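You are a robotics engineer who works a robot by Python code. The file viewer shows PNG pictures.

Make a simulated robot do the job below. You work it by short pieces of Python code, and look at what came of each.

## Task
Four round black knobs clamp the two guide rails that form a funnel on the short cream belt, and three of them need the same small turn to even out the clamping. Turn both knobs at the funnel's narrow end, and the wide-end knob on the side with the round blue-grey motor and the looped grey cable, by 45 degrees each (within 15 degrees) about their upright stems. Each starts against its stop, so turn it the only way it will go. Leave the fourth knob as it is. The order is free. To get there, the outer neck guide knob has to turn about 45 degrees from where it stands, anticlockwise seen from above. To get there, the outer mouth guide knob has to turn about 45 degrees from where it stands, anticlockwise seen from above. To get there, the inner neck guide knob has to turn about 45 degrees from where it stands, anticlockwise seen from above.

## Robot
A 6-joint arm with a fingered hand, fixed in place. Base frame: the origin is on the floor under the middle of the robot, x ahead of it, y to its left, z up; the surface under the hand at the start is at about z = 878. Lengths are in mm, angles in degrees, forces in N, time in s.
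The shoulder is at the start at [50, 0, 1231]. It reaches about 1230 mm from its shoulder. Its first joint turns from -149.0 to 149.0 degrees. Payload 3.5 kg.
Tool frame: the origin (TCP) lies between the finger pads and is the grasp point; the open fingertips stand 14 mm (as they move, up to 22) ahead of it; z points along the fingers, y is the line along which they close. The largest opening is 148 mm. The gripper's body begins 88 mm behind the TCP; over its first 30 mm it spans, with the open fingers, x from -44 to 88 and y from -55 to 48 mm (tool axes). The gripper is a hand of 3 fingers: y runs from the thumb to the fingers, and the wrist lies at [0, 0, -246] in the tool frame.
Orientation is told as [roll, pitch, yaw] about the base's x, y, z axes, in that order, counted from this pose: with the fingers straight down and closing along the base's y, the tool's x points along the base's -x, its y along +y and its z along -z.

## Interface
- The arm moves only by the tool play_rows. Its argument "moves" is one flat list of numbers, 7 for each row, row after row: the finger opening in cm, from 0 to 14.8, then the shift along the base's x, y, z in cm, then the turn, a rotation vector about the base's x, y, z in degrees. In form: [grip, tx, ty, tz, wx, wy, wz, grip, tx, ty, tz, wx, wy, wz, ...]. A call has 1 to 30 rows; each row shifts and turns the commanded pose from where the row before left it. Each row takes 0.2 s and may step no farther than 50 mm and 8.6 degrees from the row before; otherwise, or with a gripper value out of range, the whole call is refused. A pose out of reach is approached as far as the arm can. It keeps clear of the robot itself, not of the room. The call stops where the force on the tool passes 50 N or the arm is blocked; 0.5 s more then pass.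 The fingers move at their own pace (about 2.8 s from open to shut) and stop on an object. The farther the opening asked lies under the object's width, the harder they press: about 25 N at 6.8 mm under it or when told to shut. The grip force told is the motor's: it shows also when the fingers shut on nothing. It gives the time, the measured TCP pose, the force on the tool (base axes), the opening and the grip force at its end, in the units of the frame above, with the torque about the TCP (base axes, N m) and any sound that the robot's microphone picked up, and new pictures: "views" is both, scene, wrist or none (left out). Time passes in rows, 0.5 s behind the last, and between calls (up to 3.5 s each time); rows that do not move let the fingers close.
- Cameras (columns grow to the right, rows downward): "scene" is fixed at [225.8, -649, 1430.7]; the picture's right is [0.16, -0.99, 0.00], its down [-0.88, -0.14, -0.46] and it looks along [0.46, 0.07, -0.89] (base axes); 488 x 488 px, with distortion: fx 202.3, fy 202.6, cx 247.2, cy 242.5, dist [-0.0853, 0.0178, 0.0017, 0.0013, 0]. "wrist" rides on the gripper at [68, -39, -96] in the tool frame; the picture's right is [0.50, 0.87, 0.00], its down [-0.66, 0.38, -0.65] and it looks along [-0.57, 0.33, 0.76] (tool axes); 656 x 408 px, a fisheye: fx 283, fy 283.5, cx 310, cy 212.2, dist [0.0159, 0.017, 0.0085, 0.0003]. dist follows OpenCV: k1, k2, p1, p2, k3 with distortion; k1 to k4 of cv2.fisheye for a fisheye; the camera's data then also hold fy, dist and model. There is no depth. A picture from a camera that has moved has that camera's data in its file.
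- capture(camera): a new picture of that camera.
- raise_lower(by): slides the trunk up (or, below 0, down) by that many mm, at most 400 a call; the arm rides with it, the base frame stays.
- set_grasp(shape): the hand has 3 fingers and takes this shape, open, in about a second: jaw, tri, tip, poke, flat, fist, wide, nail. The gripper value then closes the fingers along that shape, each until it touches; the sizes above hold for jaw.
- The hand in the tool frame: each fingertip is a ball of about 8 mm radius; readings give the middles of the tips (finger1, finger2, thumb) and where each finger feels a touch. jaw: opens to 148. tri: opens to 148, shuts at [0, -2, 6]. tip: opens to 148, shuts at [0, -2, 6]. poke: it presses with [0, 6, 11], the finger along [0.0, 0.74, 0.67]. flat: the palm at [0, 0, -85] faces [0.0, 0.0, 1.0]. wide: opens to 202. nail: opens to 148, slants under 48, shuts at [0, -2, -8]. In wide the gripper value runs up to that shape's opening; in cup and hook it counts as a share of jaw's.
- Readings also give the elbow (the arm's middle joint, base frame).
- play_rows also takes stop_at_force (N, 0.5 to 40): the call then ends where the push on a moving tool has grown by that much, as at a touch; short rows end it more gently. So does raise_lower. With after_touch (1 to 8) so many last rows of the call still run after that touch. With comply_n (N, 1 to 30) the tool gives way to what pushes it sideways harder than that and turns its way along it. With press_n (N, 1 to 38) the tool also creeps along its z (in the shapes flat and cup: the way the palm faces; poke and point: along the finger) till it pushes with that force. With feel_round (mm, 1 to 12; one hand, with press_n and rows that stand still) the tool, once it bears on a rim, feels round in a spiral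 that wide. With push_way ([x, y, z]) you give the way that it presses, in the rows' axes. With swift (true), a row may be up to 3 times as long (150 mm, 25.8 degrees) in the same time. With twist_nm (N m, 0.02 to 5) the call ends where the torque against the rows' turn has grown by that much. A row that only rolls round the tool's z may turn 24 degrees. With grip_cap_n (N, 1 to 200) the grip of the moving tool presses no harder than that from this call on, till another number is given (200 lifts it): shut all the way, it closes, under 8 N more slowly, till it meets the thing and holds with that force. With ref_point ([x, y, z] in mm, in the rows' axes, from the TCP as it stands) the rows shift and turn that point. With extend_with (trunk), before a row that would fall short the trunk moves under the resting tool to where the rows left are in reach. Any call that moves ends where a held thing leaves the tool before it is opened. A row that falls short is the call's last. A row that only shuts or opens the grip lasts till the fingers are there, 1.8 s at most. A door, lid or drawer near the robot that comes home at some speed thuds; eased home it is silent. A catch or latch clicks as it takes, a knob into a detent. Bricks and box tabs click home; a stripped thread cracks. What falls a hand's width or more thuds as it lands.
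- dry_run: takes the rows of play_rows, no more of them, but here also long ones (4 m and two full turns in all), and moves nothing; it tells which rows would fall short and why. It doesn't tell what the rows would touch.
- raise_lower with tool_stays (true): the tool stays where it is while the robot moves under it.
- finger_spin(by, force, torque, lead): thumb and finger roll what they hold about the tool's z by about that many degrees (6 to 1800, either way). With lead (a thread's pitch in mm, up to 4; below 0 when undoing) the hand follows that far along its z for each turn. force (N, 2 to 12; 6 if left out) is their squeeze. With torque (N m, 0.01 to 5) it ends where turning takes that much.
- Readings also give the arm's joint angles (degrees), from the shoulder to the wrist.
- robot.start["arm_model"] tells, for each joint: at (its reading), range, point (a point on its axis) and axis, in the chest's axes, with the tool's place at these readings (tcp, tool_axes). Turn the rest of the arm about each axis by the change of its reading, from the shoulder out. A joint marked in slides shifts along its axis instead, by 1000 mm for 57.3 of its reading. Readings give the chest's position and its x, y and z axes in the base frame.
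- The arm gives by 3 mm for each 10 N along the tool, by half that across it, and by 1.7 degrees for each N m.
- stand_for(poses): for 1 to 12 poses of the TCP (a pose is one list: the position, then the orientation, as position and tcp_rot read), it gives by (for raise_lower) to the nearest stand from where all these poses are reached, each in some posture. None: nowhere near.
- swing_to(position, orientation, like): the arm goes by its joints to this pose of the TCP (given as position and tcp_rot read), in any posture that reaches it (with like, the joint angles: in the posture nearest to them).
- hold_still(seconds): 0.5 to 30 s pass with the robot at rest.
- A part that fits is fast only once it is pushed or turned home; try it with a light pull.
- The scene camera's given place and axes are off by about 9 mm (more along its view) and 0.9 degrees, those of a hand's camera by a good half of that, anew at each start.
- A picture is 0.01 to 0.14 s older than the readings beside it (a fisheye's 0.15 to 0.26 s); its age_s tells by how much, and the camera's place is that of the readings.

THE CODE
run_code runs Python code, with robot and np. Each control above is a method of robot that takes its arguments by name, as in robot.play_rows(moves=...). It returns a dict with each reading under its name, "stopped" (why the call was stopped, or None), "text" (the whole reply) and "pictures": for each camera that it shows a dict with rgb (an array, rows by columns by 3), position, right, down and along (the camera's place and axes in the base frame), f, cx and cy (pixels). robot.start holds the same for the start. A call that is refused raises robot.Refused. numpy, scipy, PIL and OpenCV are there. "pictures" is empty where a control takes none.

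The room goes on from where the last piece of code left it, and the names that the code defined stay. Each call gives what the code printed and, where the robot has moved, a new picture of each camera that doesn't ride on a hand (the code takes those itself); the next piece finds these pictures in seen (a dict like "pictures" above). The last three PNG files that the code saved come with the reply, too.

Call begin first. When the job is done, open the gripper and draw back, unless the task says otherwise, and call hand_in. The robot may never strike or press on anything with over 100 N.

Request:
begin()

```text
The code runs in /workdir/runs/start0.
time_s: 0.0
position: [873.9, -134.8, 985.0]
tcp_rot: [-0.1, 0.1, 0.0]
wrist_force: [0.2, 0.7, 0.0]
ft_torque: [-0.02, -0.01, 0.01]
finger_gap: 148.0
gripper_force: 0.2
shape: jaw
fingertips: [[71.0, 40.8, 6.1], [-70.9, 40.6, 5.6], [0.0, -81.3, 6.3]]
joint angles: [9.3, 0.0, 10.9, 11.6, 0.0, -90.0, -99.3]
elbow: [774.1, -121.0, 1231.8]
trunk travel left (down, up): [-746.0, 224.0]
chest position: [0.7, -0.5, 1230.8]
chest axes: [[1.0, 0.0, 0.0], [0.0, 1.0, 0.0], [0.0, 0.0, 1.0]]
at 0 s; pictures: scene
```

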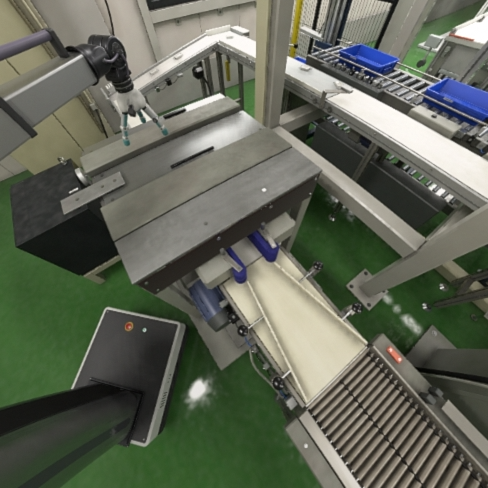

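```python
from PIL import Image
import cv2
print({k:v for k,v in robot.start.items() if k not in('pictures','text')})
p=robot.start['pictures']['scene']
print({k:v for k,v in p.items() if k!='rgb'})
im=Image.fromarray(p['rgb'])
im.crop((170,210,410,450)).resize((1200,1200),Image.BICUBIC).save('a.png')
im.resize((976,976),Image.BICUBIC).save('b.png')
w=robot.capture(camera='wrist')
print(w.keys())
Image.fromarray(w['pictures']['wrist']['rgb']).save('c.png')
print({k:v for k,v in w['pictures']['wrist'].items() if k!='rgb'})
```

```text
{'stopped': None, 'time_s': 0.0, 'position': [873.9, -134.8, 985.0], 'tcp_rot': [-0.1, 0.1, 0.0], 'wrist_force': [0.2, 0.7, 0.0], 'ft_torque': [-0.02, -0.01, 0.01], 'finger_gap': 148.0, 'gripper_force': 0.2, 'shape': 'jaw', 'fingertips': [[71.0, 40.8, 6.1], [-70.9, 40.6, 5.6], [0.0, -81.3, 6.3]], 'joint angles': [9.3, 0.0, 10.9, 11.6, 0.0, -90.0, -99.3], 'elbow': [774.1, -121.0, 1231.8], 'trunk travel left (down, up)': [-746.0, 224.0], 'chest position': [0.7, -0.5, 1230.8], 'chest axes': [[1.0, 0.0, 0.0], [0.0, 1.0, 0.0], [0.0, 0.0, 1.0]], 'arm_model': {'at': [9.33, 0.0, 10.92, 11.64, -0.01, -90.0, -99.33], 'range': [[-147.0, 147.0], [0.0, 0.0], [0.0, 16.0], [0.0, 16.0], [-164.0, 164.0], [-115.0, 115.0], [-172.0, 172.0]], 'point': [[50.0, 0.0, -109.9], [50.0, 0.0, 0.1], [553.7, -82.8, 0.1], [773.9, -119.0, 0.1], [773.9, -119.0, 0.1], [872.6, -135.2, 0.1], [872.6, -135.2, -64.9]], 'axis': [[0.0, 0.0, -1.0], [0.0, 0.0, 0.0], [0.9868, -0.1621, 0.0], [0.9868, -0.1621, 0.0], [0.9868, -0.1621, 0.0], [-0.1621, -0.9868, 0.0001], [0.0, -0.0001, -1.0]], 'slides': [False, False, True, True, False, False, False], 'tcp': [872.6, -135.2, -245.6], 'tool_axes': [[-1.0, 0.0, 0.0], [0.0, 1.0, -0.0001], [0.0, -0.0001, -1.0]]}}
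{'position': array([ 225.8, -649. , 1430.7]), 'right': array([ 0.1597, -0.9872,  0.    ]), 'down': array([-0.8753, -0.1416, -0.4625]), 'along': array([ 0.4565,  0.0739, -0.8866]), 'f': 202.3, 'cx': 247.2, 'cy': 242.5, 'fy': 202.6, 'dist': array([-0.0853,  0.0178,  0.0017,  0.0013,  0.    ]), 'model': 'radial', 'age_s': 0.095}
dict_keys(['stopped', 'text', 'taken', 'pictures'])
{'position': array([ 805.9, -174.1, 1081.9]), 'right': array([-0.5004,  0.8658,  0.    ]), 'down': array([0.6558, 0.3791, 0.6529]), 'along': array([ 0.5653,  0.3267, -0.7574]), 'f': 283.0, 'cx': 310.0, 'cy': 212.2, 'fy': 283.5, 'dist': array([0.0159, 0.017 , 0.0085, 0.0003]), 'model': 'fisheye', 'age_s': 0.182}
at 0 s; pictures: a.png, b.png, c.png
```

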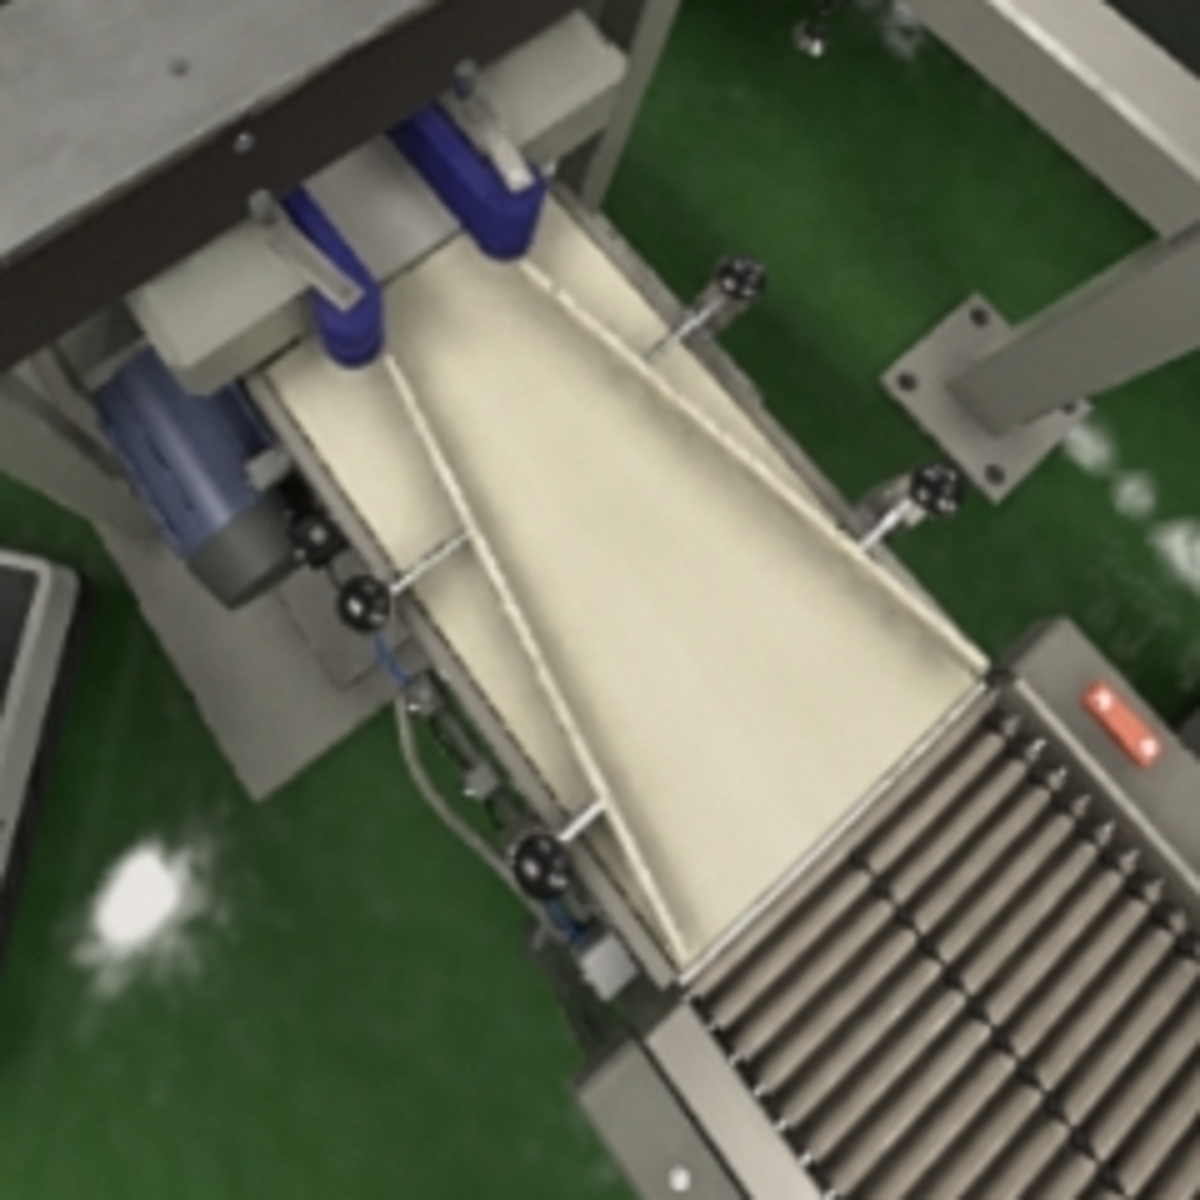

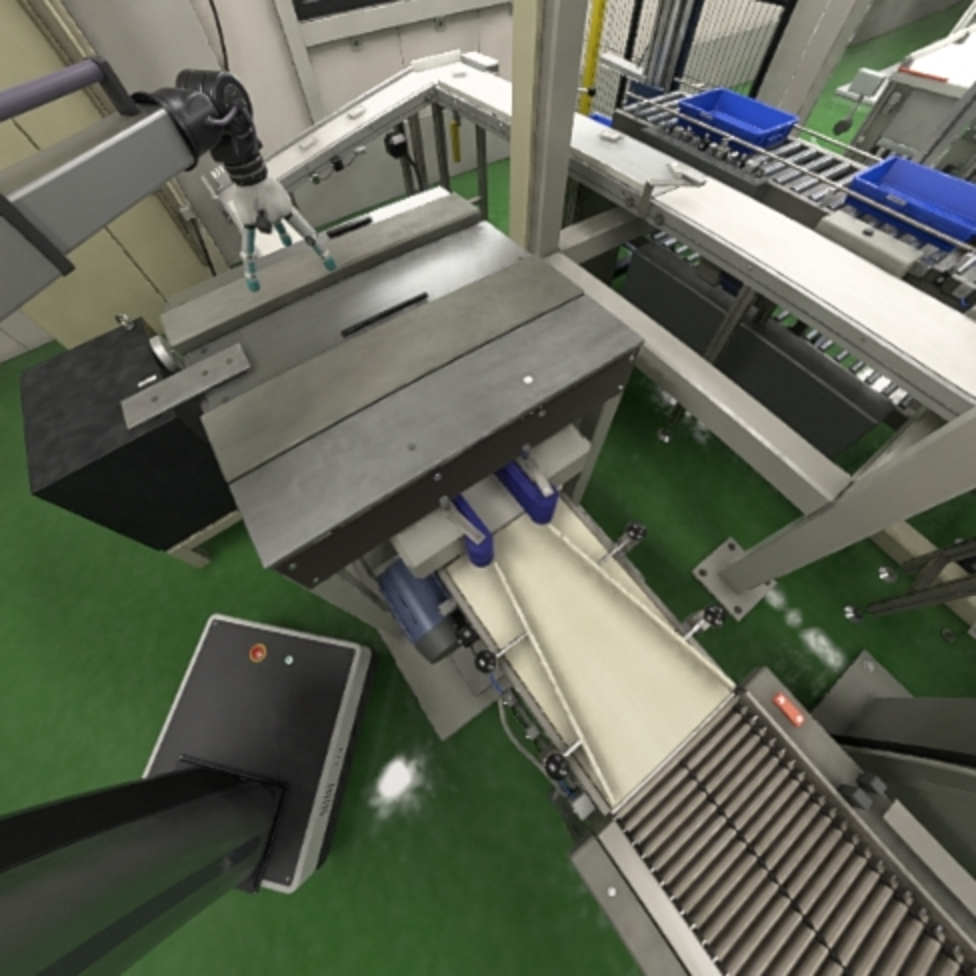

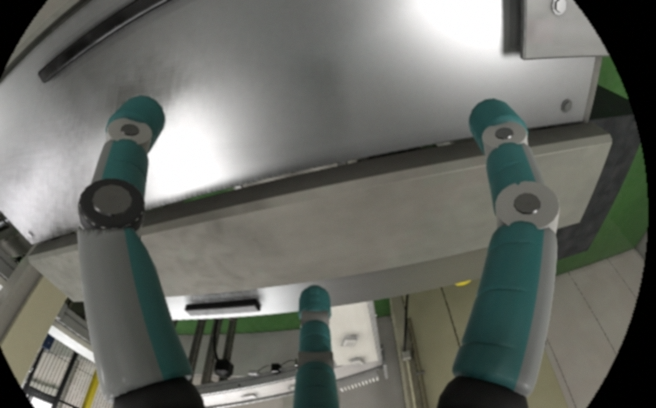

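```python
from scipy.spatial.transform import Rotation as R
def ray(p,u,v):
    K=np.array([[p['f'],0,p['cx']],[0,p['fy'],p['cy']],[0,0,1.]])
    pt=np.array([[[u,v]]],float)
    if p['model']=='fisheye': x,y=cv2.fisheye.undistortPoints(pt,K,np.array(p['dist'],float))[0,0]
    else: x,y=cv2.undistortPointsIter(pt,K,np.array(p['dist'],float),None,None,(3,100,1e-9))[0,0]
    d=x*np.array(p['right'])+y*np.array(p['down'])+np.array(p['along'])
    return np.array(p['position'],float),d/np.linalg.norm(d)
def atz(p,u,v,z):
    o,d=ray(p,u,v); return o+d*(z-o[2])/d[2]
def proj(p,X):
    X=np.atleast_2d(np.array(X,float))-p['position']
    c=np.stack([X@p['right'],X@p['down'],X@p['along']],1)
    K=np.array([[p['f'],0,p['cx']],[0,p['fy'],p['cy']],[0,0,1.]])
    if p['model']=='fisheye':
        r=np.hypot(c[:,0],c[:,1]); th=np.arctan2(r,c[:,2]); k=p['dist']
        td=th*(1+k[0]*th**2+k[1]*th**4+k[2]*th**6+k[3]*th**8)
        return np.stack([p['cx']+p['f']*td*c[:,0]/np.maximum(r,1e-9),p['cy']+p['fy']*td*c[:,1]/np.maximum(r,1e-9)],1)
    return cv2.projectPoints(c,np.zeros(3),np.zeros(3),K,np.array(p['dist'],float))[0][:,0]
def tri(rays):
    A=np.zeros((3,3));b=np.zeros(3)
    for o,d in rays:
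        M=np.eye(3)-np.outer(d,d);A+=M;b+=M@o
    X=np.linalg.solve(A,b)
    return X,[float(np.linalg.norm((np.eye(3)-np.outer(d,d))@(X-o))) for o,d in rays]
S0=robot.start['pictures']['scene']
kp={'nn':(170+364/5-.5,210+603/5-.5),'nm':(170+541/5-.5,210+865/5-.5),'fn':(170+741/5-.5,210+279/5-.5),'fm':(170+936/5-.5,210+489/5-.5)}
for z in (600,700,800):
    print(z,{k:atz(S0,*v,z).round() for k,v in kp.items()})
print('table corners',[atz(S0,u,v,878).round() for u,v in [(134,284),(321,171),(101,208),(270,128)]])
print('post',[atz(S0,u,v,0).round() for u,v in [(366,290)]], [atz(S0,272,128,z).round() for z in (700,878)])
print(robot.start['text'])
```

```text
600 {'nn': array([ 278., -621.,  600.]), 'nm': array([ 126., -773.,  600.]), 'fn': array([ 591., -905.,  600.]), 'fm': array([  432., -1067.,   600.])}
700 {'nn': array([ 272., -625.,  700.]), 'nm': array([ 138., -758.,  700.]), 'fn': array([ 547., -874.,  700.]), 'fm': array([  407., -1017.,   700.])}
800 {'nn': array([ 266., -628.,  800.]), 'nm': array([ 150., -743.,  800.]), 'fn': array([ 503., -843.,  800.]), 'fm': array([ 382., -967.,  800.])}
table corners [array([ 327., -304.,  878.]), array([ 865., -836.,  878.]), array([565., -64., 878.]), array([1108., -611.,  878.])]
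post [array([  716., -1448.,     0.])] [array([1395., -611.,  700.]), array([1110., -620.,  878.])]
time_s: 0.0
position: [873.9, -134.8, 985.0]
tcp_rot: [-0.1, 0.1, 0.0]
wrist_force: [0.2, 0.7, 0.0]
ft_torque: [-0.02, -0.01, 0.01]
finger_gap: 148.0
gripper_force: 0.2
shape: jaw
fingertips: [[71.0, 40.8, 6.1], [-70.9, 40.6, 5.6], [0.0, -81.3, 6.3]]
joint angles: [9.3, 0.0, 10.9, 11.6, 0.0, -90.0, -99.3]
elbow: [774.1, -121.0, 1231.8]
trunk travel left (down, up): [-746.0, 224.0]
chest position: [0.7, -0.5, 1230.8]
chest axes: [[1.0, 0.0, 0.0], [0.0, 1.0, 0.0], [0.0, 0.0, 1.0]]
at 0 s; pictures: none, as the robot has not moved
```

```python
R0=np.array([[-1,0,0],[0,1,0],[0,0,-1.]])
def Rof(rpy): return R.from_euler('xyz',rpy,degrees=True)
state={'pos':np.array(robot.start['position'],float),'rot':Rof([0,0,0]),'grip':14.8}
last=robot.start
def rows_to(pos=None,rpy=None,grip=None,step=40,astep=7,n=None):
    pos=state['pos'] if pos is None else np.array(pos,float)
    rot=state['rot'] if rpy is None else Rof(rpy)
    g=state['grip'] if grip is None else grip
    d=pos-state['pos']; w=(rot*state['rot'].inv()).as_rotvec(degrees=True)
    if n is None: n=int(max(1,np.ceil(np.linalg.norm(d)/step),np.ceil(np.linalg.norm(w)/astep)))
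    return [[g,*(d/n/10),*(w/n)] for i in range(n)],pos,rot,g
def show(r):
    print({k:r.get(k) for k in ('stopped','time_s','position','tcp_rot','wrist_force','ft_torque','finger_gap','gripper_force','joint angles')})
def go(pos=None,rpy=None,grip=None,step=40,astep=7,n=None,quiet=False,**kw):
    global last
    rows,pos,rot,g=rows_to(pos,rpy,grip,step,astep,n)
    for i in range(0,len(rows),30):
        r=robot.play_rows(moves=[float(x) for row in rows[i:i+30] for x in row],**kw); last=r
        if r['stopped']: break
    state['grip']=g
    if r['stopped'] or np.linalg.norm(np.array(r['position'])-pos)>8:
        print('!!',r['text']); state['pos']=np.array(r['position'],float); state['rot']=Rof(r['tcp_rot'])
    else:
        state['pos']=pos; state['rot']=rot
        if not quiet: show(r)
    return r
W={}
def snap(name,scale=2):
    p=robot.capture(camera='wrist')['pictures']['wrist']; W[name]=p
    im=Image.fromarray(p['rgb']); im.resize((im.width*scale,im.height*scale),Image.BICUBIC).save(name+'.png'); return p
rows,*_=rows_to([600,-450,1030],[0,0,-45])
print(robot.dry_run(moves=[float(x) for r in rows for x in r])['text'])
go([600,-450,1030],[0,0,-45])
go([290,-600,1030],[0,0,-90])
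robot.hold_still(seconds=0.5)
snap('w1')
```

```text
would fall short: row 1, 2, 3, 4, 5, 6, 7, 8, 9, 10, 11 (row 1: the arm can't take that pose from this posture; short by 20.0 mm and 2.0 degrees; no clear posture reaches the last pose from here; with extend_with the robot looks for a place from which the rows are in reach)
fingertips at the last pose, as now bent (base frame): [[578.0, -372.0, 1024.0], [678.0, -472.0, 1024.0], [541.0, -509.0, 1024.0]]
!! time_s: 0.7
position: [860.1, -148.6, 985.1]
tcp_rot: [0.1, 0.0, -2.0]
wrist_force: [-0.1, -0.4, -0.9]
ft_torque: [-0.03, -0.01, 0.06]
finger_gap: 148.0
gripper_force: 0.1
shape: jaw
fingertips: [[71.0, 40.8, 6.1], [-70.9, 40.6, 5.6], [0.0, -81.3, 6.3]]
joint angles: [10.4, 0.0, 10.6, 11.3, 0.0, -90.0, -98.4]
elbow: [763.4, -130.0, 1231.7]
out of reach, approached as far as the arm can: row 1 (row 1: the arm can't take that pose from this posture; short by 19.0 mm and 2.0 degrees)
joints allow a turn about the tool's z of: [270.0, -70.0]
trunk travel left (down, up): [-746.0, 224.0]
chest position: [0.9, -0.3, 1230.8]
chest axes: [[1.0, 0.0, -0.0001], [0.0, 1.0, -0.0001], [0.0001, 0.0001, 1.0]]
!! time_s: 1.6
position: [829.0, -175.5, 984.8]
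tcp_rot: [0.0, 0.0, -6.7]
wrist_force: [0.6, 0.3, 0.4]
ft_torque: [0.0, 0.0, -0.04]
finger_gap: 148.0
gripper_force: 0.0
shape: jaw
fingertips: [[71.0, 40.8, 6.1], [-70.9, 40.6, 5.6], [0.0, -81.3, 6.3]]
joint angles: [12.7, 0.0, 9.9, 10.6, 0.0, -90.0, -96.0]
elbow: [730.8, -152.9, 1232.5]
out of reach, approached as far as the arm can: row 2 (row 2: the arm can't take that pose from this posture; short by 39.0 mm and 5.0 degrees)
joints allow a turn about the tool's z of: [260.0, -70.0]
trunk travel left (down, up): [-746.0, 224.0]
chest position: [0.6, -0.5, 1230.8]
chest axes: [[1.0, 0.0, 0.0001], [0.0, 1.0, 0.0], [-0.0001, 0.0, 1.0]]
at 2 s; pictures: scene, w1.png
```

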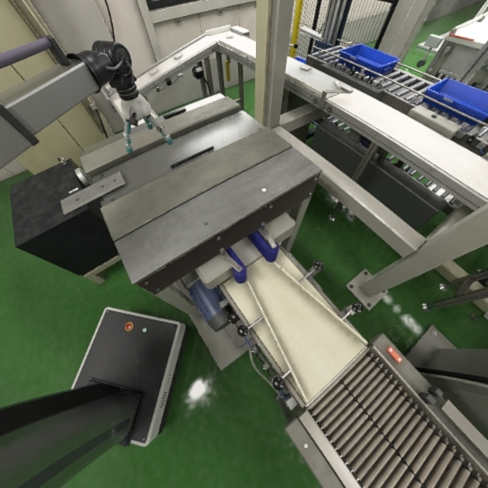

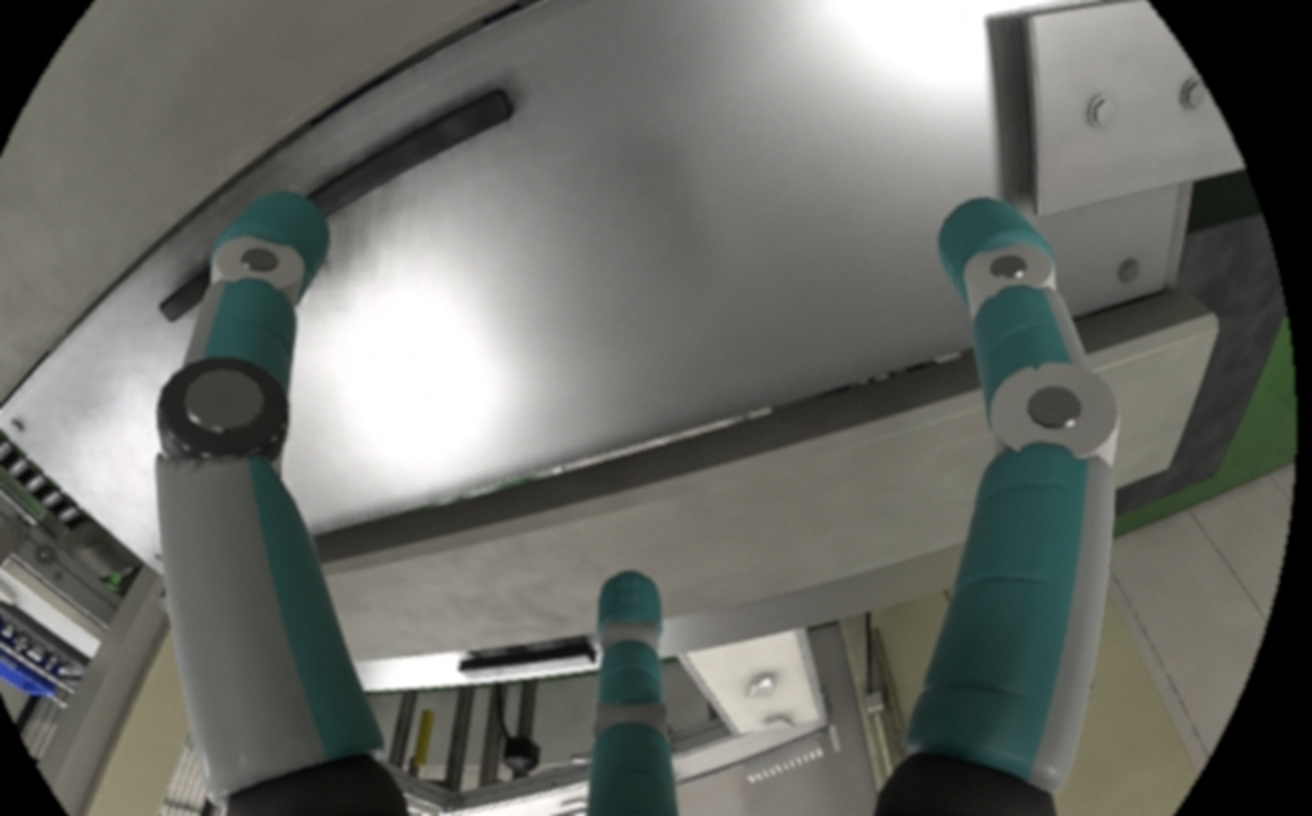

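```python
def lift(by,**kw):
    global last
    r=robot.raise_lower(by=float(by),**kw); last=r
    state['pos']=np.array([state['pos'][0],state['pos'][1],r['position'][2]])
    show(r); return r
def dry(pos=None,rpy=None,**kw):
    rows,*_=rows_to(pos,rpy,**kw)
    t=robot.dry_run(moves=[float(x) for r in rows for x in r])['text']; print(t); return t
lift(45)
state['rot']=Rof([0,0,-6.7])
z=state['pos'][2]
dry([600,-450,z],[0,0,-45])
```

```text
{'stopped': None, 'time_s': 3.1, 'position': [828.6, -174.1, 1031.6], 'tcp_rot': [0.1, 0.0, -6.5], 'wrist_force': [0.4, -0.4, 0.4], 'ft_torque': [0.0, 0.02, 0.0], 'finger_gap': 148.0, 'gripper_force': 0.0, 'joint angles': [12.6, 0.0, 9.9, 10.6, 0.0, -90.0, -96.0]}
every row is in reach
fingertips at the last pose, as now bent (base frame): [[579.0, -370.0, 1024.0], [679.0, -470.0, 1024.0], [542.0, -507.0, 1024.0]]
at 3 s; pictures: scene
```

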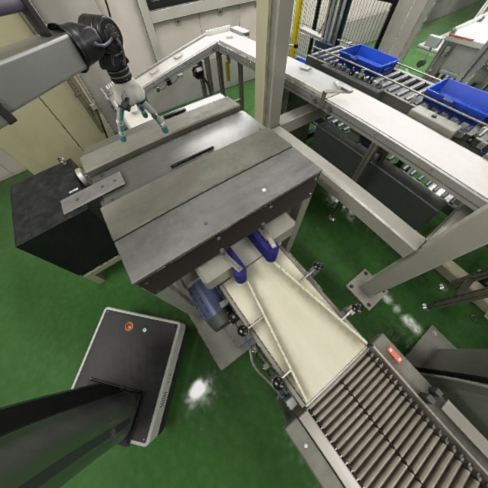

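```python
r=go([600,-450,z],[0,0,-45])
t=dry([290,-640,z],[0,0,-90])
if 'every row' in t:
    go([290,-640,z],[0,0,-90])
robot.hold_still(seconds=0.6)
snap('w1')
```

```text
{'stopped': None, 'time_s': 5.4, 'position': [598.7, -447.7, 1031.3], 'tcp_rot': [0.1, 0.1, -45.0], 'wrist_force': [0.1, -0.9, -0.5], 'ft_torque': [0.0, 0.02, 0.04], 'finger_gap': 148.0, 'gripper_force': 0.1, 'joint angles': [39.3, 0.0, 7.4, 8.0, 0.3, -90.1, -84.3]}
every row is in reach
fingertips at the last pose, as now bent (base frame): [[331.0, -568.0, 1024.0], [331.0, -710.0, 1024.0], [208.0, -639.0, 1024.0]]
{'stopped': None, 'time_s': 7.9, 'position': [290.3, -639.2, 1030.5], 'tcp_rot': [0.1, 0.1, -90.2], 'wrist_force': [0.6, -0.3, -0.6], 'ft_torque': [0.0, 0.02, -0.04], 'finger_gap': 148.0, 'gripper_force': 0.1, 'joint angles': [69.5, 0.0, 6.7, 7.3, 0.2, -90.1, -69.3]}
at 9 s; pictures: scene, w1.png
```

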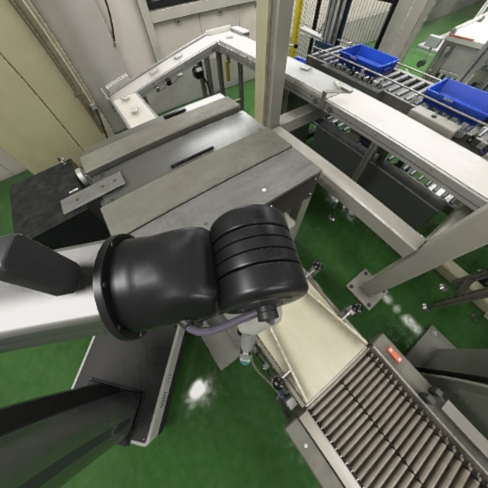

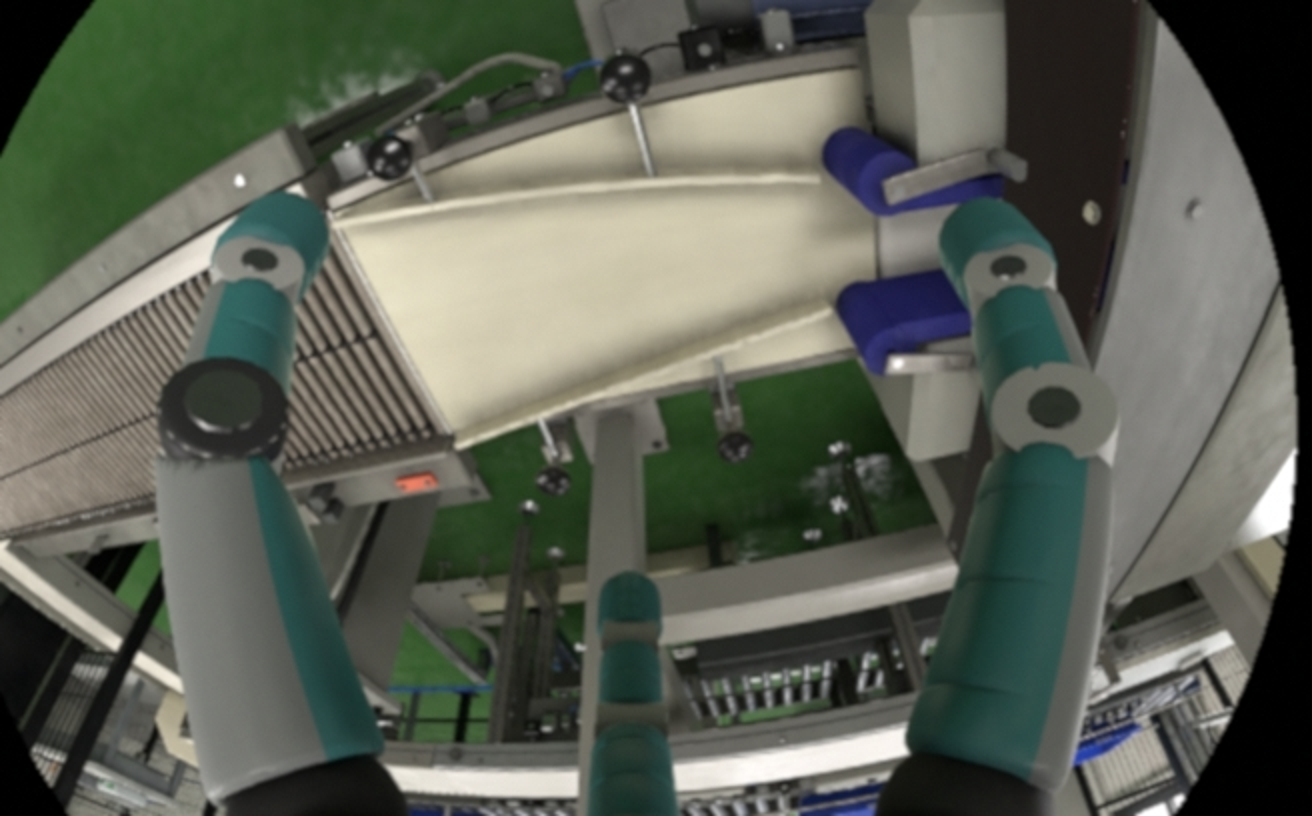

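```python
def px(u,v,s=2): return ((u+.5)/s-.5,(v+.5)/s-.5)
k1={'nn':px(625,77),'nm':px(390,157),'fn':px(735,446),'fm':px(553,481)}
KP={}
for k in kp:
    X,e=tri([ray(S0,*kp[k]),ray(W['w1'],*k1[k])]); KP[k]=X; print(k,X.round(1),np.round(e,1), 'dist',np.linalg.norm(X-W['w1']['position']))
print(tri([ray(S0,170+315/5,210+540/5),ray(W['w1'],*px(704,48))]))
print('belt corners',tri([ray(S0,170+685/5,210+975/5),ray(W['w1'],*px(335,218))]),tri([ray(S0,170+990/5,210+672/5),ray(W['w1'],*px(455,445))]))
print('arm',tri([ray(S0,170+350/5,210+295/5),ray(W['w1'],*px(890,190))]))
```

```text
nn [ 282.9 -620.2  564.3] [2.3 2.3] dist 565.6823951147716
nm [ 130.1 -766.4  641. ] [0.9 0.9] dist 537.4031562802885
fn [ 565.4 -878.2  674.1] [7.5 7.5] dist 630.4747431236106
fm [  419.7 -1033.1   666.3] [4.4 4.4] dist 673.2966747983995
(array([ 340.62796597, -560.3165386 ,  454.42232891]), [9.813493248028315, 9.813493248028303])
belt corners (array([  67.48740892, -891.41871379,  557.0703835 ]), [2.224949616369065, 2.224949616369006]) (array([  302.16960595, -1102.03907472,   601.34163249]), [5.842894345212881, 5.842894345212897])
arm (array([ 476.73891397, -574.09611836,  733.63710377]), [8.762723117604896, 8.762723117605])
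at 9 s; pictures: none, as the robot has not moved
```

```python
go([130,-600,z],[0,0,-90]); robot.hold_still(seconds=0.6); snap('w2')
go([330,-850,z],[0,0,-90]); robot.hold_still(seconds=0.6); snap('w3')
```

```text
{'stopped': None, 'time_s': 10.1, 'position': [130.1, -601.2, 1030.6], 'tcp_rot': [0.1, 0.0, -90.1], 'wrist_force': [-0.4, -0.2, 0.3], 'ft_torque': [0.03, 0.03, -0.02], 'finger_gap': 148.0, 'gripper_force': 0.1, 'joint angles': [82.4, 0.0, 4.5, 5.0, 0.2, -90.1, -82.2]}
{'stopped': None, 'time_s': 13.0, 'position': [331.2, -848.6, 1031.0], 'tcp_rot': [0.0, 0.2, -90.2], 'wrist_force': [0.8, -0.3, 0.5], 'ft_torque': [0.03, 0.0, 0.0], 'finger_gap': 148.0, 'gripper_force': 0.0, 'joint angles': [71.6, 0.0, 12.8, 13.3, 0.1, -90.2, -71.5]}
at 14 s; pictures: scene, w2.png, w3.png
```

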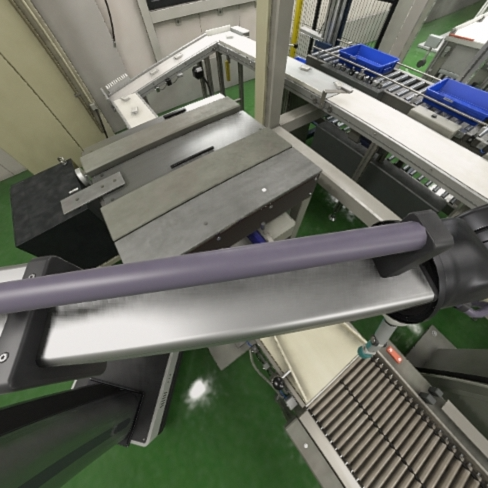

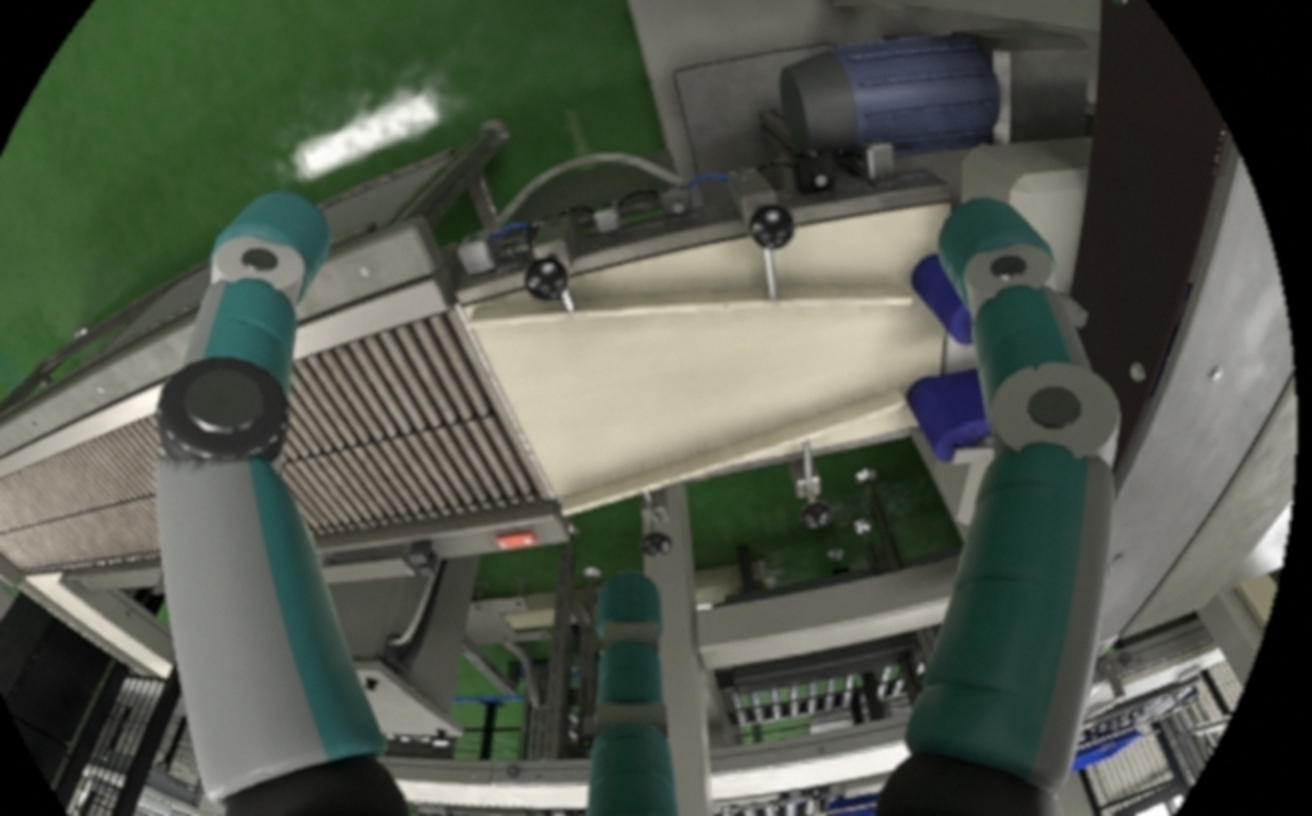

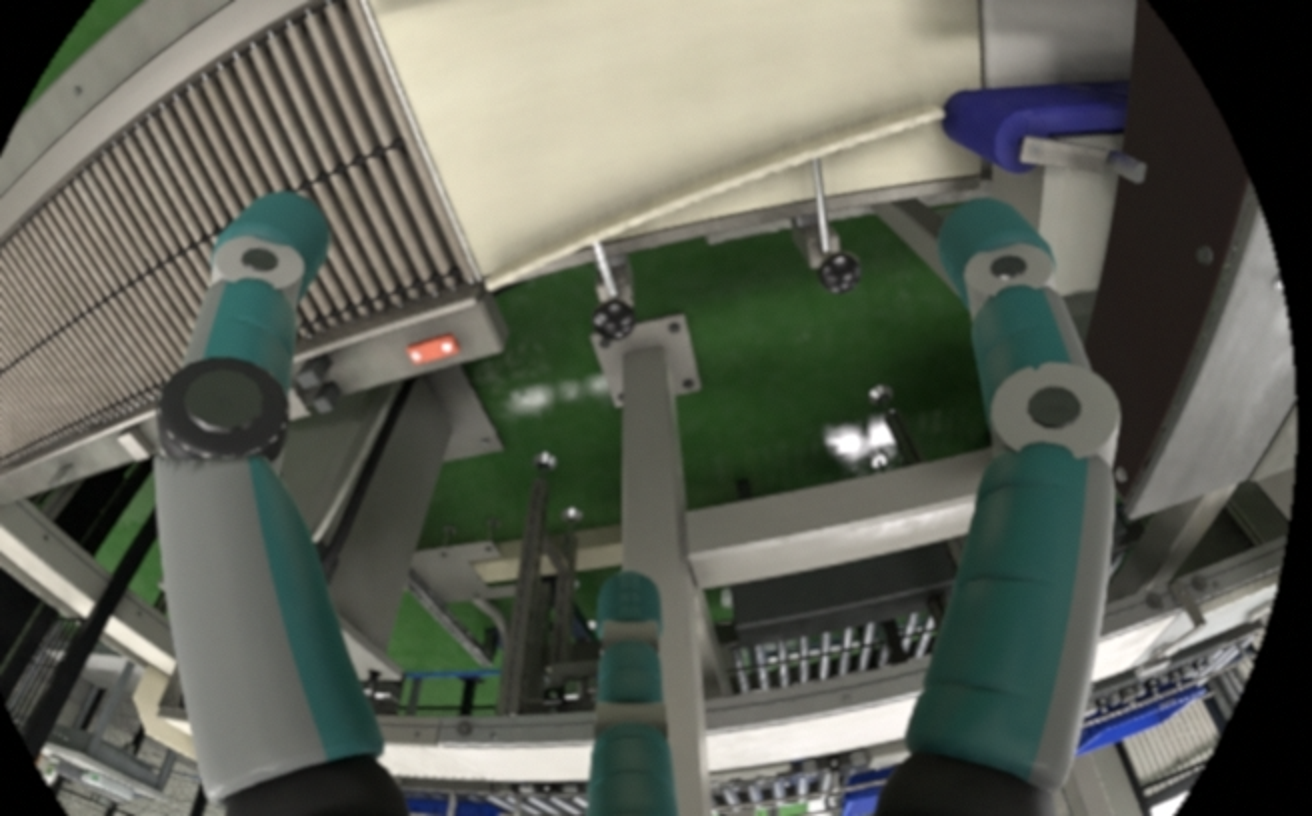

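```python
obs={'nn':[('w1',625,77),('w2',771,226)],'nm':[('w1',390,157),('w2',546,278)],'fn':[('w1',735,446),('w2',816,515),('w3',839,271)],'fm':[('w1',553,481),('w2',657,545),('w3',613,320)]}
def triW(l): return tri([ray(W[n],*px(u,v)) for n,u,v in l])
for k,l in obs.items():
    X,e=triW(l); KP[k]=X; print(k,X.round(1),np.round(e,1),proj(S0,X).round(1),kp[k])
print('belt corner',triW([('w1',455,445),('w2',562,514),('w3',486,286)]))
print('belt corner',triW([('w1',335,218),('w2',462,312)]))
print('side screw',triW([('w1',1091,212),('w2',1137,372)]))
print('top screw',triW([('w1',1195,209),('w2',1216,374)]))
print('sensor',triW([('w1',704,48),('w2',820,180)]))
print('arm far',triW([('w1',890,362),('w3',1025,150)]))
print('rod ends',triW([('w1',652,175),('w2',773,297)]),triW([('w1',718,358),('w2',806,442),('w3',816,160)]))
```

```text
nn [ 277.  -608.8  699.9] [0.2 0.2] [[237.9 327.8]] (242.3, 330.1)
nm [ 143.3 -743.7  696.9] [0.1 0.1] [[273.2 379.6]] (277.7, 382.5)
fn [ 551.2 -855.9  703.1] [0.8 0.9 1.5] [[313.2 263.5]] (317.7, 265.3)
fm [ 411.  -997.5  702.1] [0.6 1.4 1.6] [[351.6 305.3]] (356.7, 307.3)
belt corner (array([  301.10350579, -1041.93183254,   663.83090327]), [2.0554232569807653, 1.351736988955595, 1.1769326789247958])
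belt corner (array([  91.09344925, -854.53558185,  625.16004156]), [0.45976074299209735, 0.45976074299201725])
side screw (array([ 528.66295831, -490.63642738,  855.77367847]), [0.4733572706675589, 0.4733572706676636])
top screw (array([ 560.97074036, -443.84418236,  887.76928447]), [0.7214054202175298, 0.7214054202175051])
sensor (array([ 326.03518202, -559.47672659,  613.31097121]), [0.27391873889691537, 0.27391873889693924])
arm far (array([ 587.82947153, -678.83791029,  741.14851456]), [0.26714249564179443, 0.2671424956417443])
rod ends (array([ 339.76217211, -671.95371554,  659.94499193]), [0.07848758862520008, 0.0784875886252214]) (array([ 489.05831896, -793.9128401 ,  665.31394917]), [1.7100125818758394, 0.21514158820475196, 1.7236819810517174])
at 14 s; pictures: none, as the robot has not moved
```

```python
go([143,-744,z],[0,0,-90])
lift(-230)
robot.hold_still(seconds=0.6); snap('m1')
```

```text
{'stopped': None, 'time_s': 15.3, 'position': [142.1, -740.9, 1031.2], 'tcp_rot': [0.1, 0.1, -90.2], 'wrist_force': [-0.3, -0.2, -0.3], 'ft_torque': [0.03, 0.01, -0.01], 'finger_gap': 148.0, 'gripper_force': 0.1, 'joint angles': [83.0, 0.0, 8.5, 9.0, 0.1, -90.1, -82.8]}
{'stopped': None, 'time_s': 18.3, 'position': [142.0, -741.6, 800.3], 'tcp_rot': [0.1, 0.1, -90.2], 'wrist_force': [-0.4, -0.4, 0.6], 'ft_torque': [-0.01, -0.01, 0.01], 'finger_gap': 148.0, 'gripper_force': 0.1, 'joint angles': [83.0, 0.0, 8.6, 9.0, 0.1, -90.1, -82.8]}
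at 19 s; pictures: scene, m1.png
```

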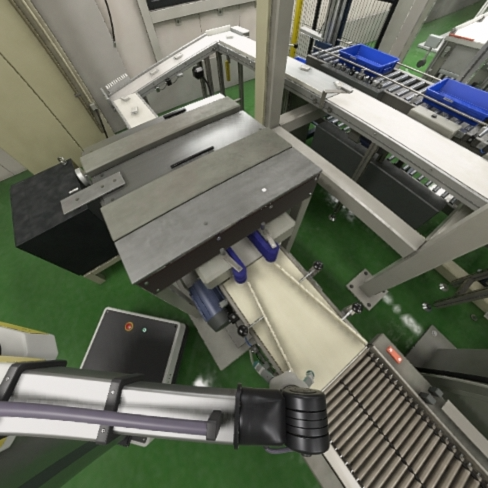

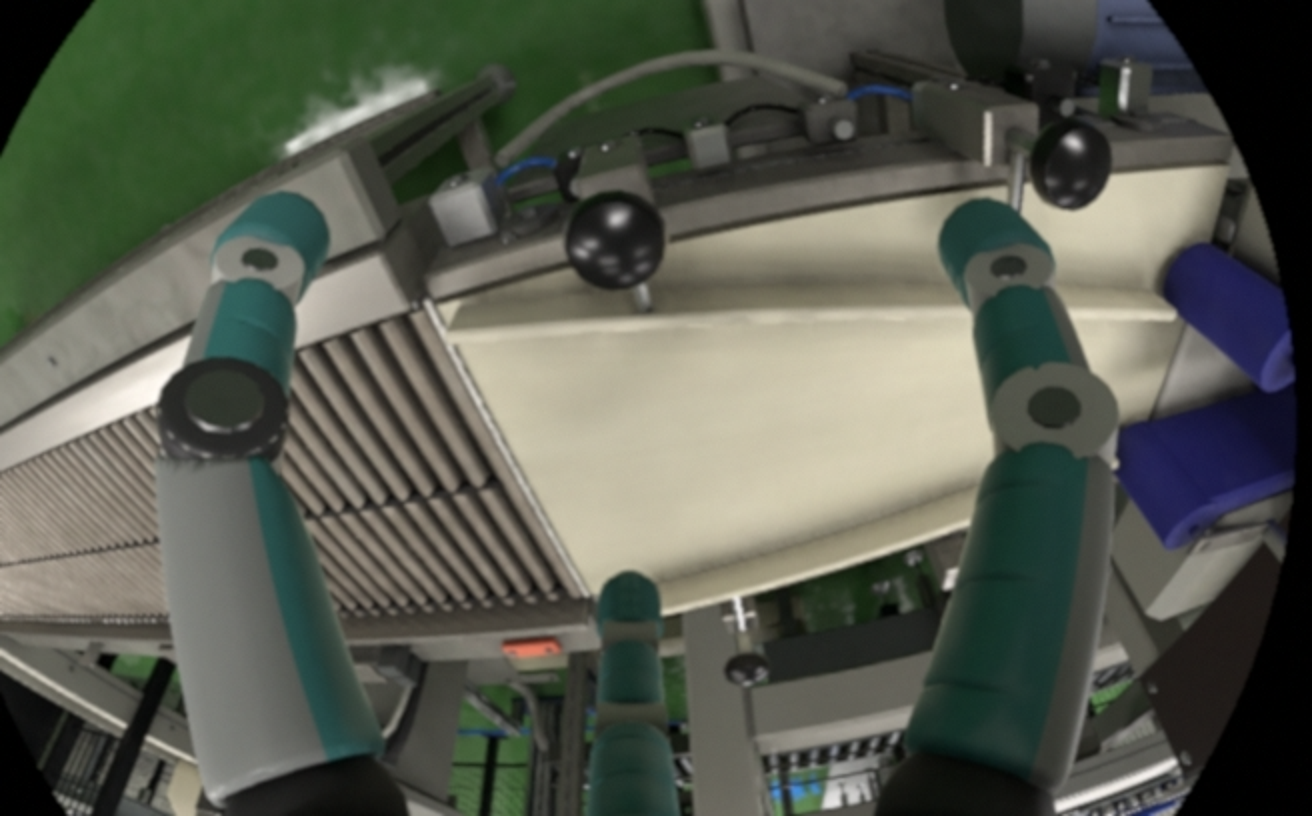

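```python
def crop(name,X,half=50,scale=8,gamma=0.6):
    p=W[name]; u,v=proj(p,X)[0]; u=int(round(u)); v=int(round(v))
    im=Image.fromarray((255*(p['rgb']/255.)**gamma).astype(np.uint8)).crop((u-half,v-half,u+half,v+half)).resize((2*half*scale,)*2,Image.BICUBIC)
    return im,(u-half,v-half)
def sheet(ims,fn):
    w=sum(i.width for i in ims); S=Image.new('RGB',(w,ims[0].height)); x=0
    for i in ims: S.paste(i,(x,0)); x+=i.width
    S.save(fn)
zz=state['pos'][2]
go([143,-744,zz],[0,0,-180+1e-3]); robot.hold_still(seconds=0.6); snap('m2')
go([143,-744,zz],[0,0,-90],quiet=True)
go([143,-744,zz],[0,0,-10]); robot.hold_still(seconds=0.6); snap('m3')
cs=[crop(n,KP['nm'],40,6) for n in('m1','m2','m3')]
print([c[1] for c in cs]); sheet([c[0] for c in cs],'s.png')
```

```text
{'stopped': None, 'time_s': 21.9, 'position': [141.8, -741.5, 800.6], 'tcp_rot': [-0.2, 0.0, 180.0], 'wrist_force': [0.6, 0.2, -1.2], 'ft_torque': [0.01, -0.01, -0.01], 'finger_gap': 148.0, 'gripper_force': 0.2, 'joint angles': [83.0, 0.0, 8.6, 9.0, 0.0, -90.1, 7.1]}
{'stopped': None, 'time_s': 28.3, 'position': [142.3, -740.1, 800.7], 'tcp_rot': [-0.1, 0.0, -10.0], 'wrist_force': [0.4, -0.1, 0.1], 'ft_torque': [-0.03, 0.0, 0.02], 'finger_gap': 148.0, 'gripper_force': 0.2, 'joint angles': [82.9, 0.0, 8.5, 8.9, 0.0, -89.9, -162.9]}
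[(268, 79), (274, 76), (267, 75)]
at 29 s; pictures: scene, m2.png, m3.png, s.png
```

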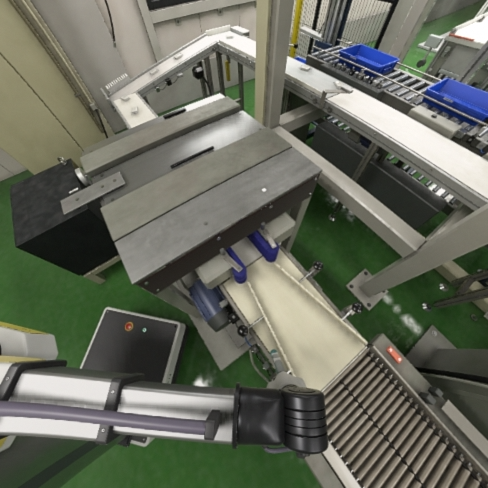

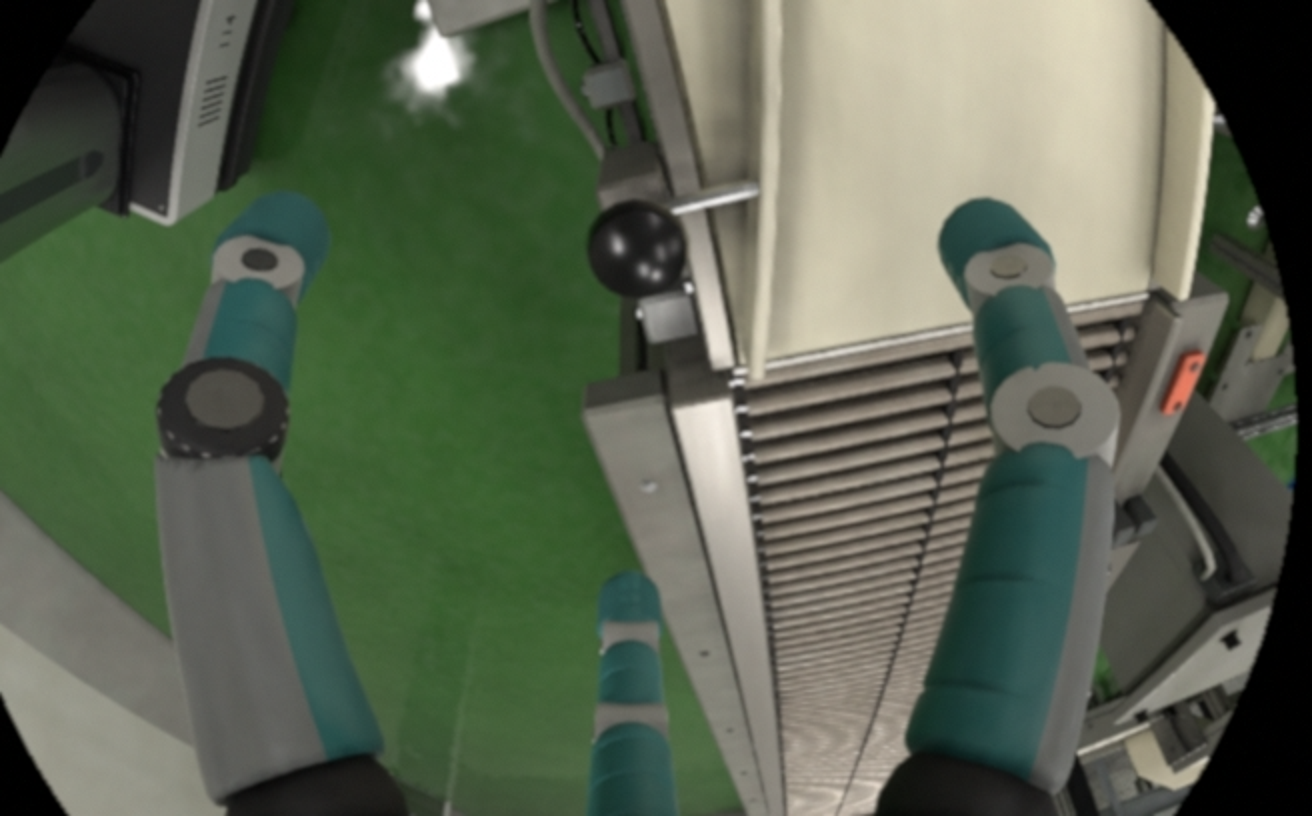

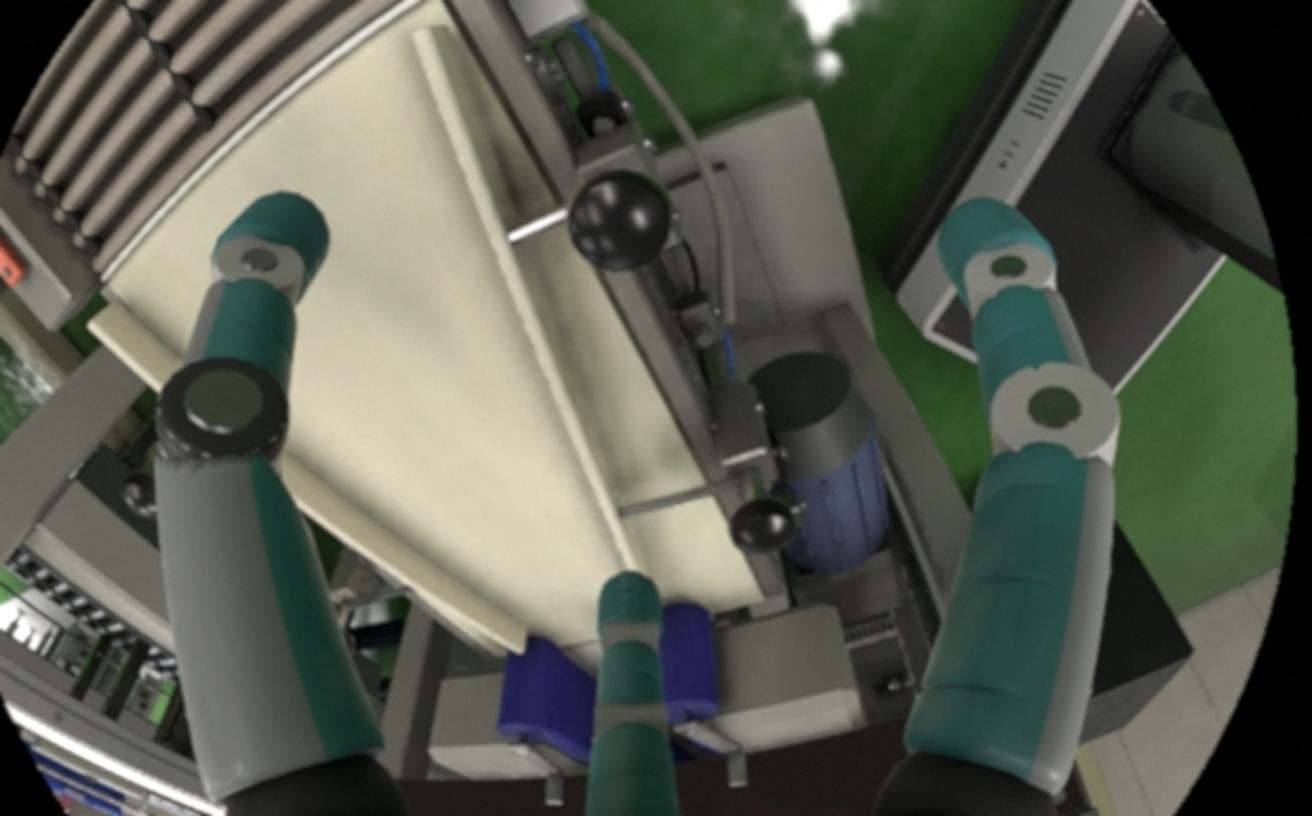

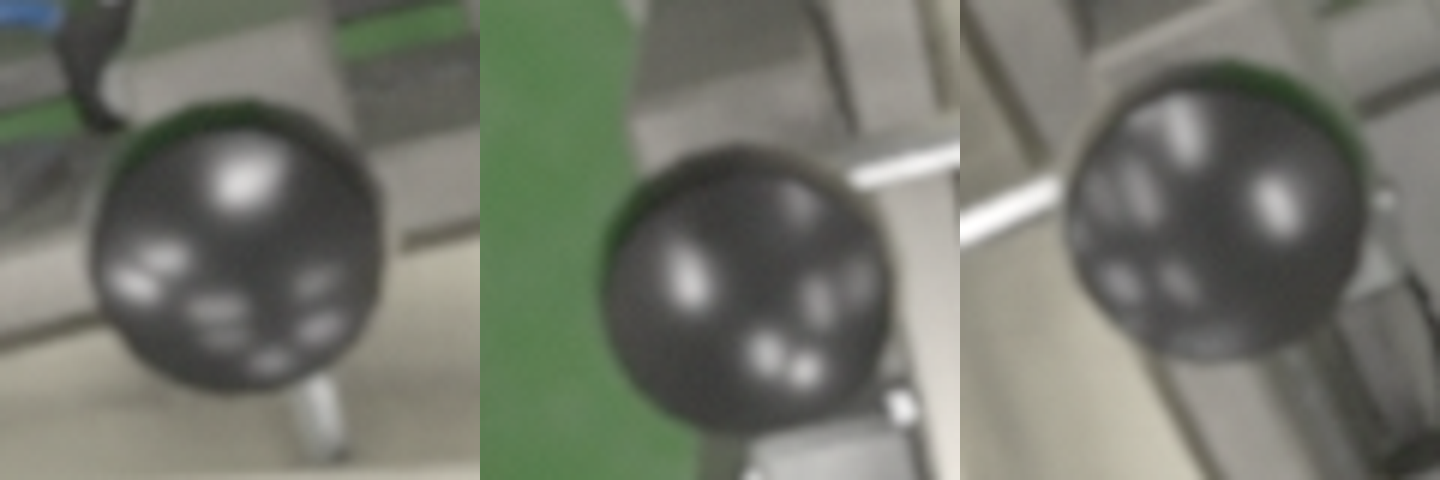

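```python
from scipy.optimize import least_squares
from scipy.ndimage import map_coordinates, gaussian_filter
def outline(name,X,rad=18,n=48):
    p=W[name]; c=proj(p,X)[0]; d=np.linalg.norm(np.array(X)-p['position']); r0=283*rad/d
    g=gaussian_filter(p['rgb'].astype(float).mean(2),0.6)
    for it in range(3):
        pts=[];
        for a in np.linspace(0,2*np.pi,n,endpoint=False):
            rs=np.arange(r0*0.8,r0*1.25,0.1)
            v=map_coordinates(g,[c[1]+rs*np.sin(a),c[0]+rs*np.cos(a)],order=1)
            dv=np.gradient(gaussian_filter(v,3)); i=np.argmax(dv)
            pts.append([c[0]+rs[i]*np.cos(a),c[1]+rs[i]*np.sin(a)])
        pts=np.array(pts)
        f=least_squares(lambda q:np.hypot(*(pts-q[:2]).T)-q[2],[*c,r0],loss='cauchy',f_scale=0.5)
        c=f.x[:2]; r0=f.x[2]
    return c,r0,pts
rays=[]
for n in('m1','m2','m3'):
    c,r0,pts=outline(n,KP['nm']); rays.append(ray(W[n],*c)); print(n,c.round(1),r0.round(2))
X,e=tri(rays); print(X,e,[np.linalg.norm(X-o) for o,d in rays])
print(triW([('m1',615,240),('w1',390,157),('w2',546,278)]))
print('nn',triW([('m1',1071,163),('m3',762,525),('w1',625,77),('w2',771,226)]))
print('bracket nn top corner',triW([('m1',990,112),('m3',757,452)]))
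print('rail',triW([('m1',645,308),('m2',757,190),('m3',511,237)]))
print('rail end top',triW([('m1',450,338),('m2',757,376),('m3',420,32)]))
sheet([crop('m1',KP['nn'],50,8)[0],crop('m3',KP['nn'],50,8)[0]],'s.png')
```

```text
m1 [307.3 119.8] 24.98
m2 [318.3 124. ] 25.04
m3 [309.3 110. ] 25.57
[ 140.41993612 -745.55303959  699.39361387] [2.8625521876658664, 3.721576122825685, 3.117142472070524] [np.float64(213.4472861166384), np.float64(215.19321902116263), np.float64(211.31246329582248)]
(array([ 143.24163687, -744.34072503,  696.10572729]), [0.5213703484292384, 0.3887756316873755, 0.2197511838770202])
nn (array([ 276.65696705, -608.36553257,  698.7210842 ]), [1.6359055350749503, 2.9589738322748356, 0.5411311061460897, 1.0541406387299574])
bracket nn top corner (array([ 265.24027537, -606.55191423,  646.4144409 ]), [0.8026693040414666, 0.8026693040416677])
rail (array([ 177.87302617, -783.97866547,  659.20079083]), [3.4128529576428113, 4.629667235579542, 3.3731023497540042])
rail end top (array([ 100.11791087, -843.28598191,  662.95594874]), [3.4317061530573865, 4.2413900498584205, 3.6592917808624286])
at 29 s; pictures: s.png
```

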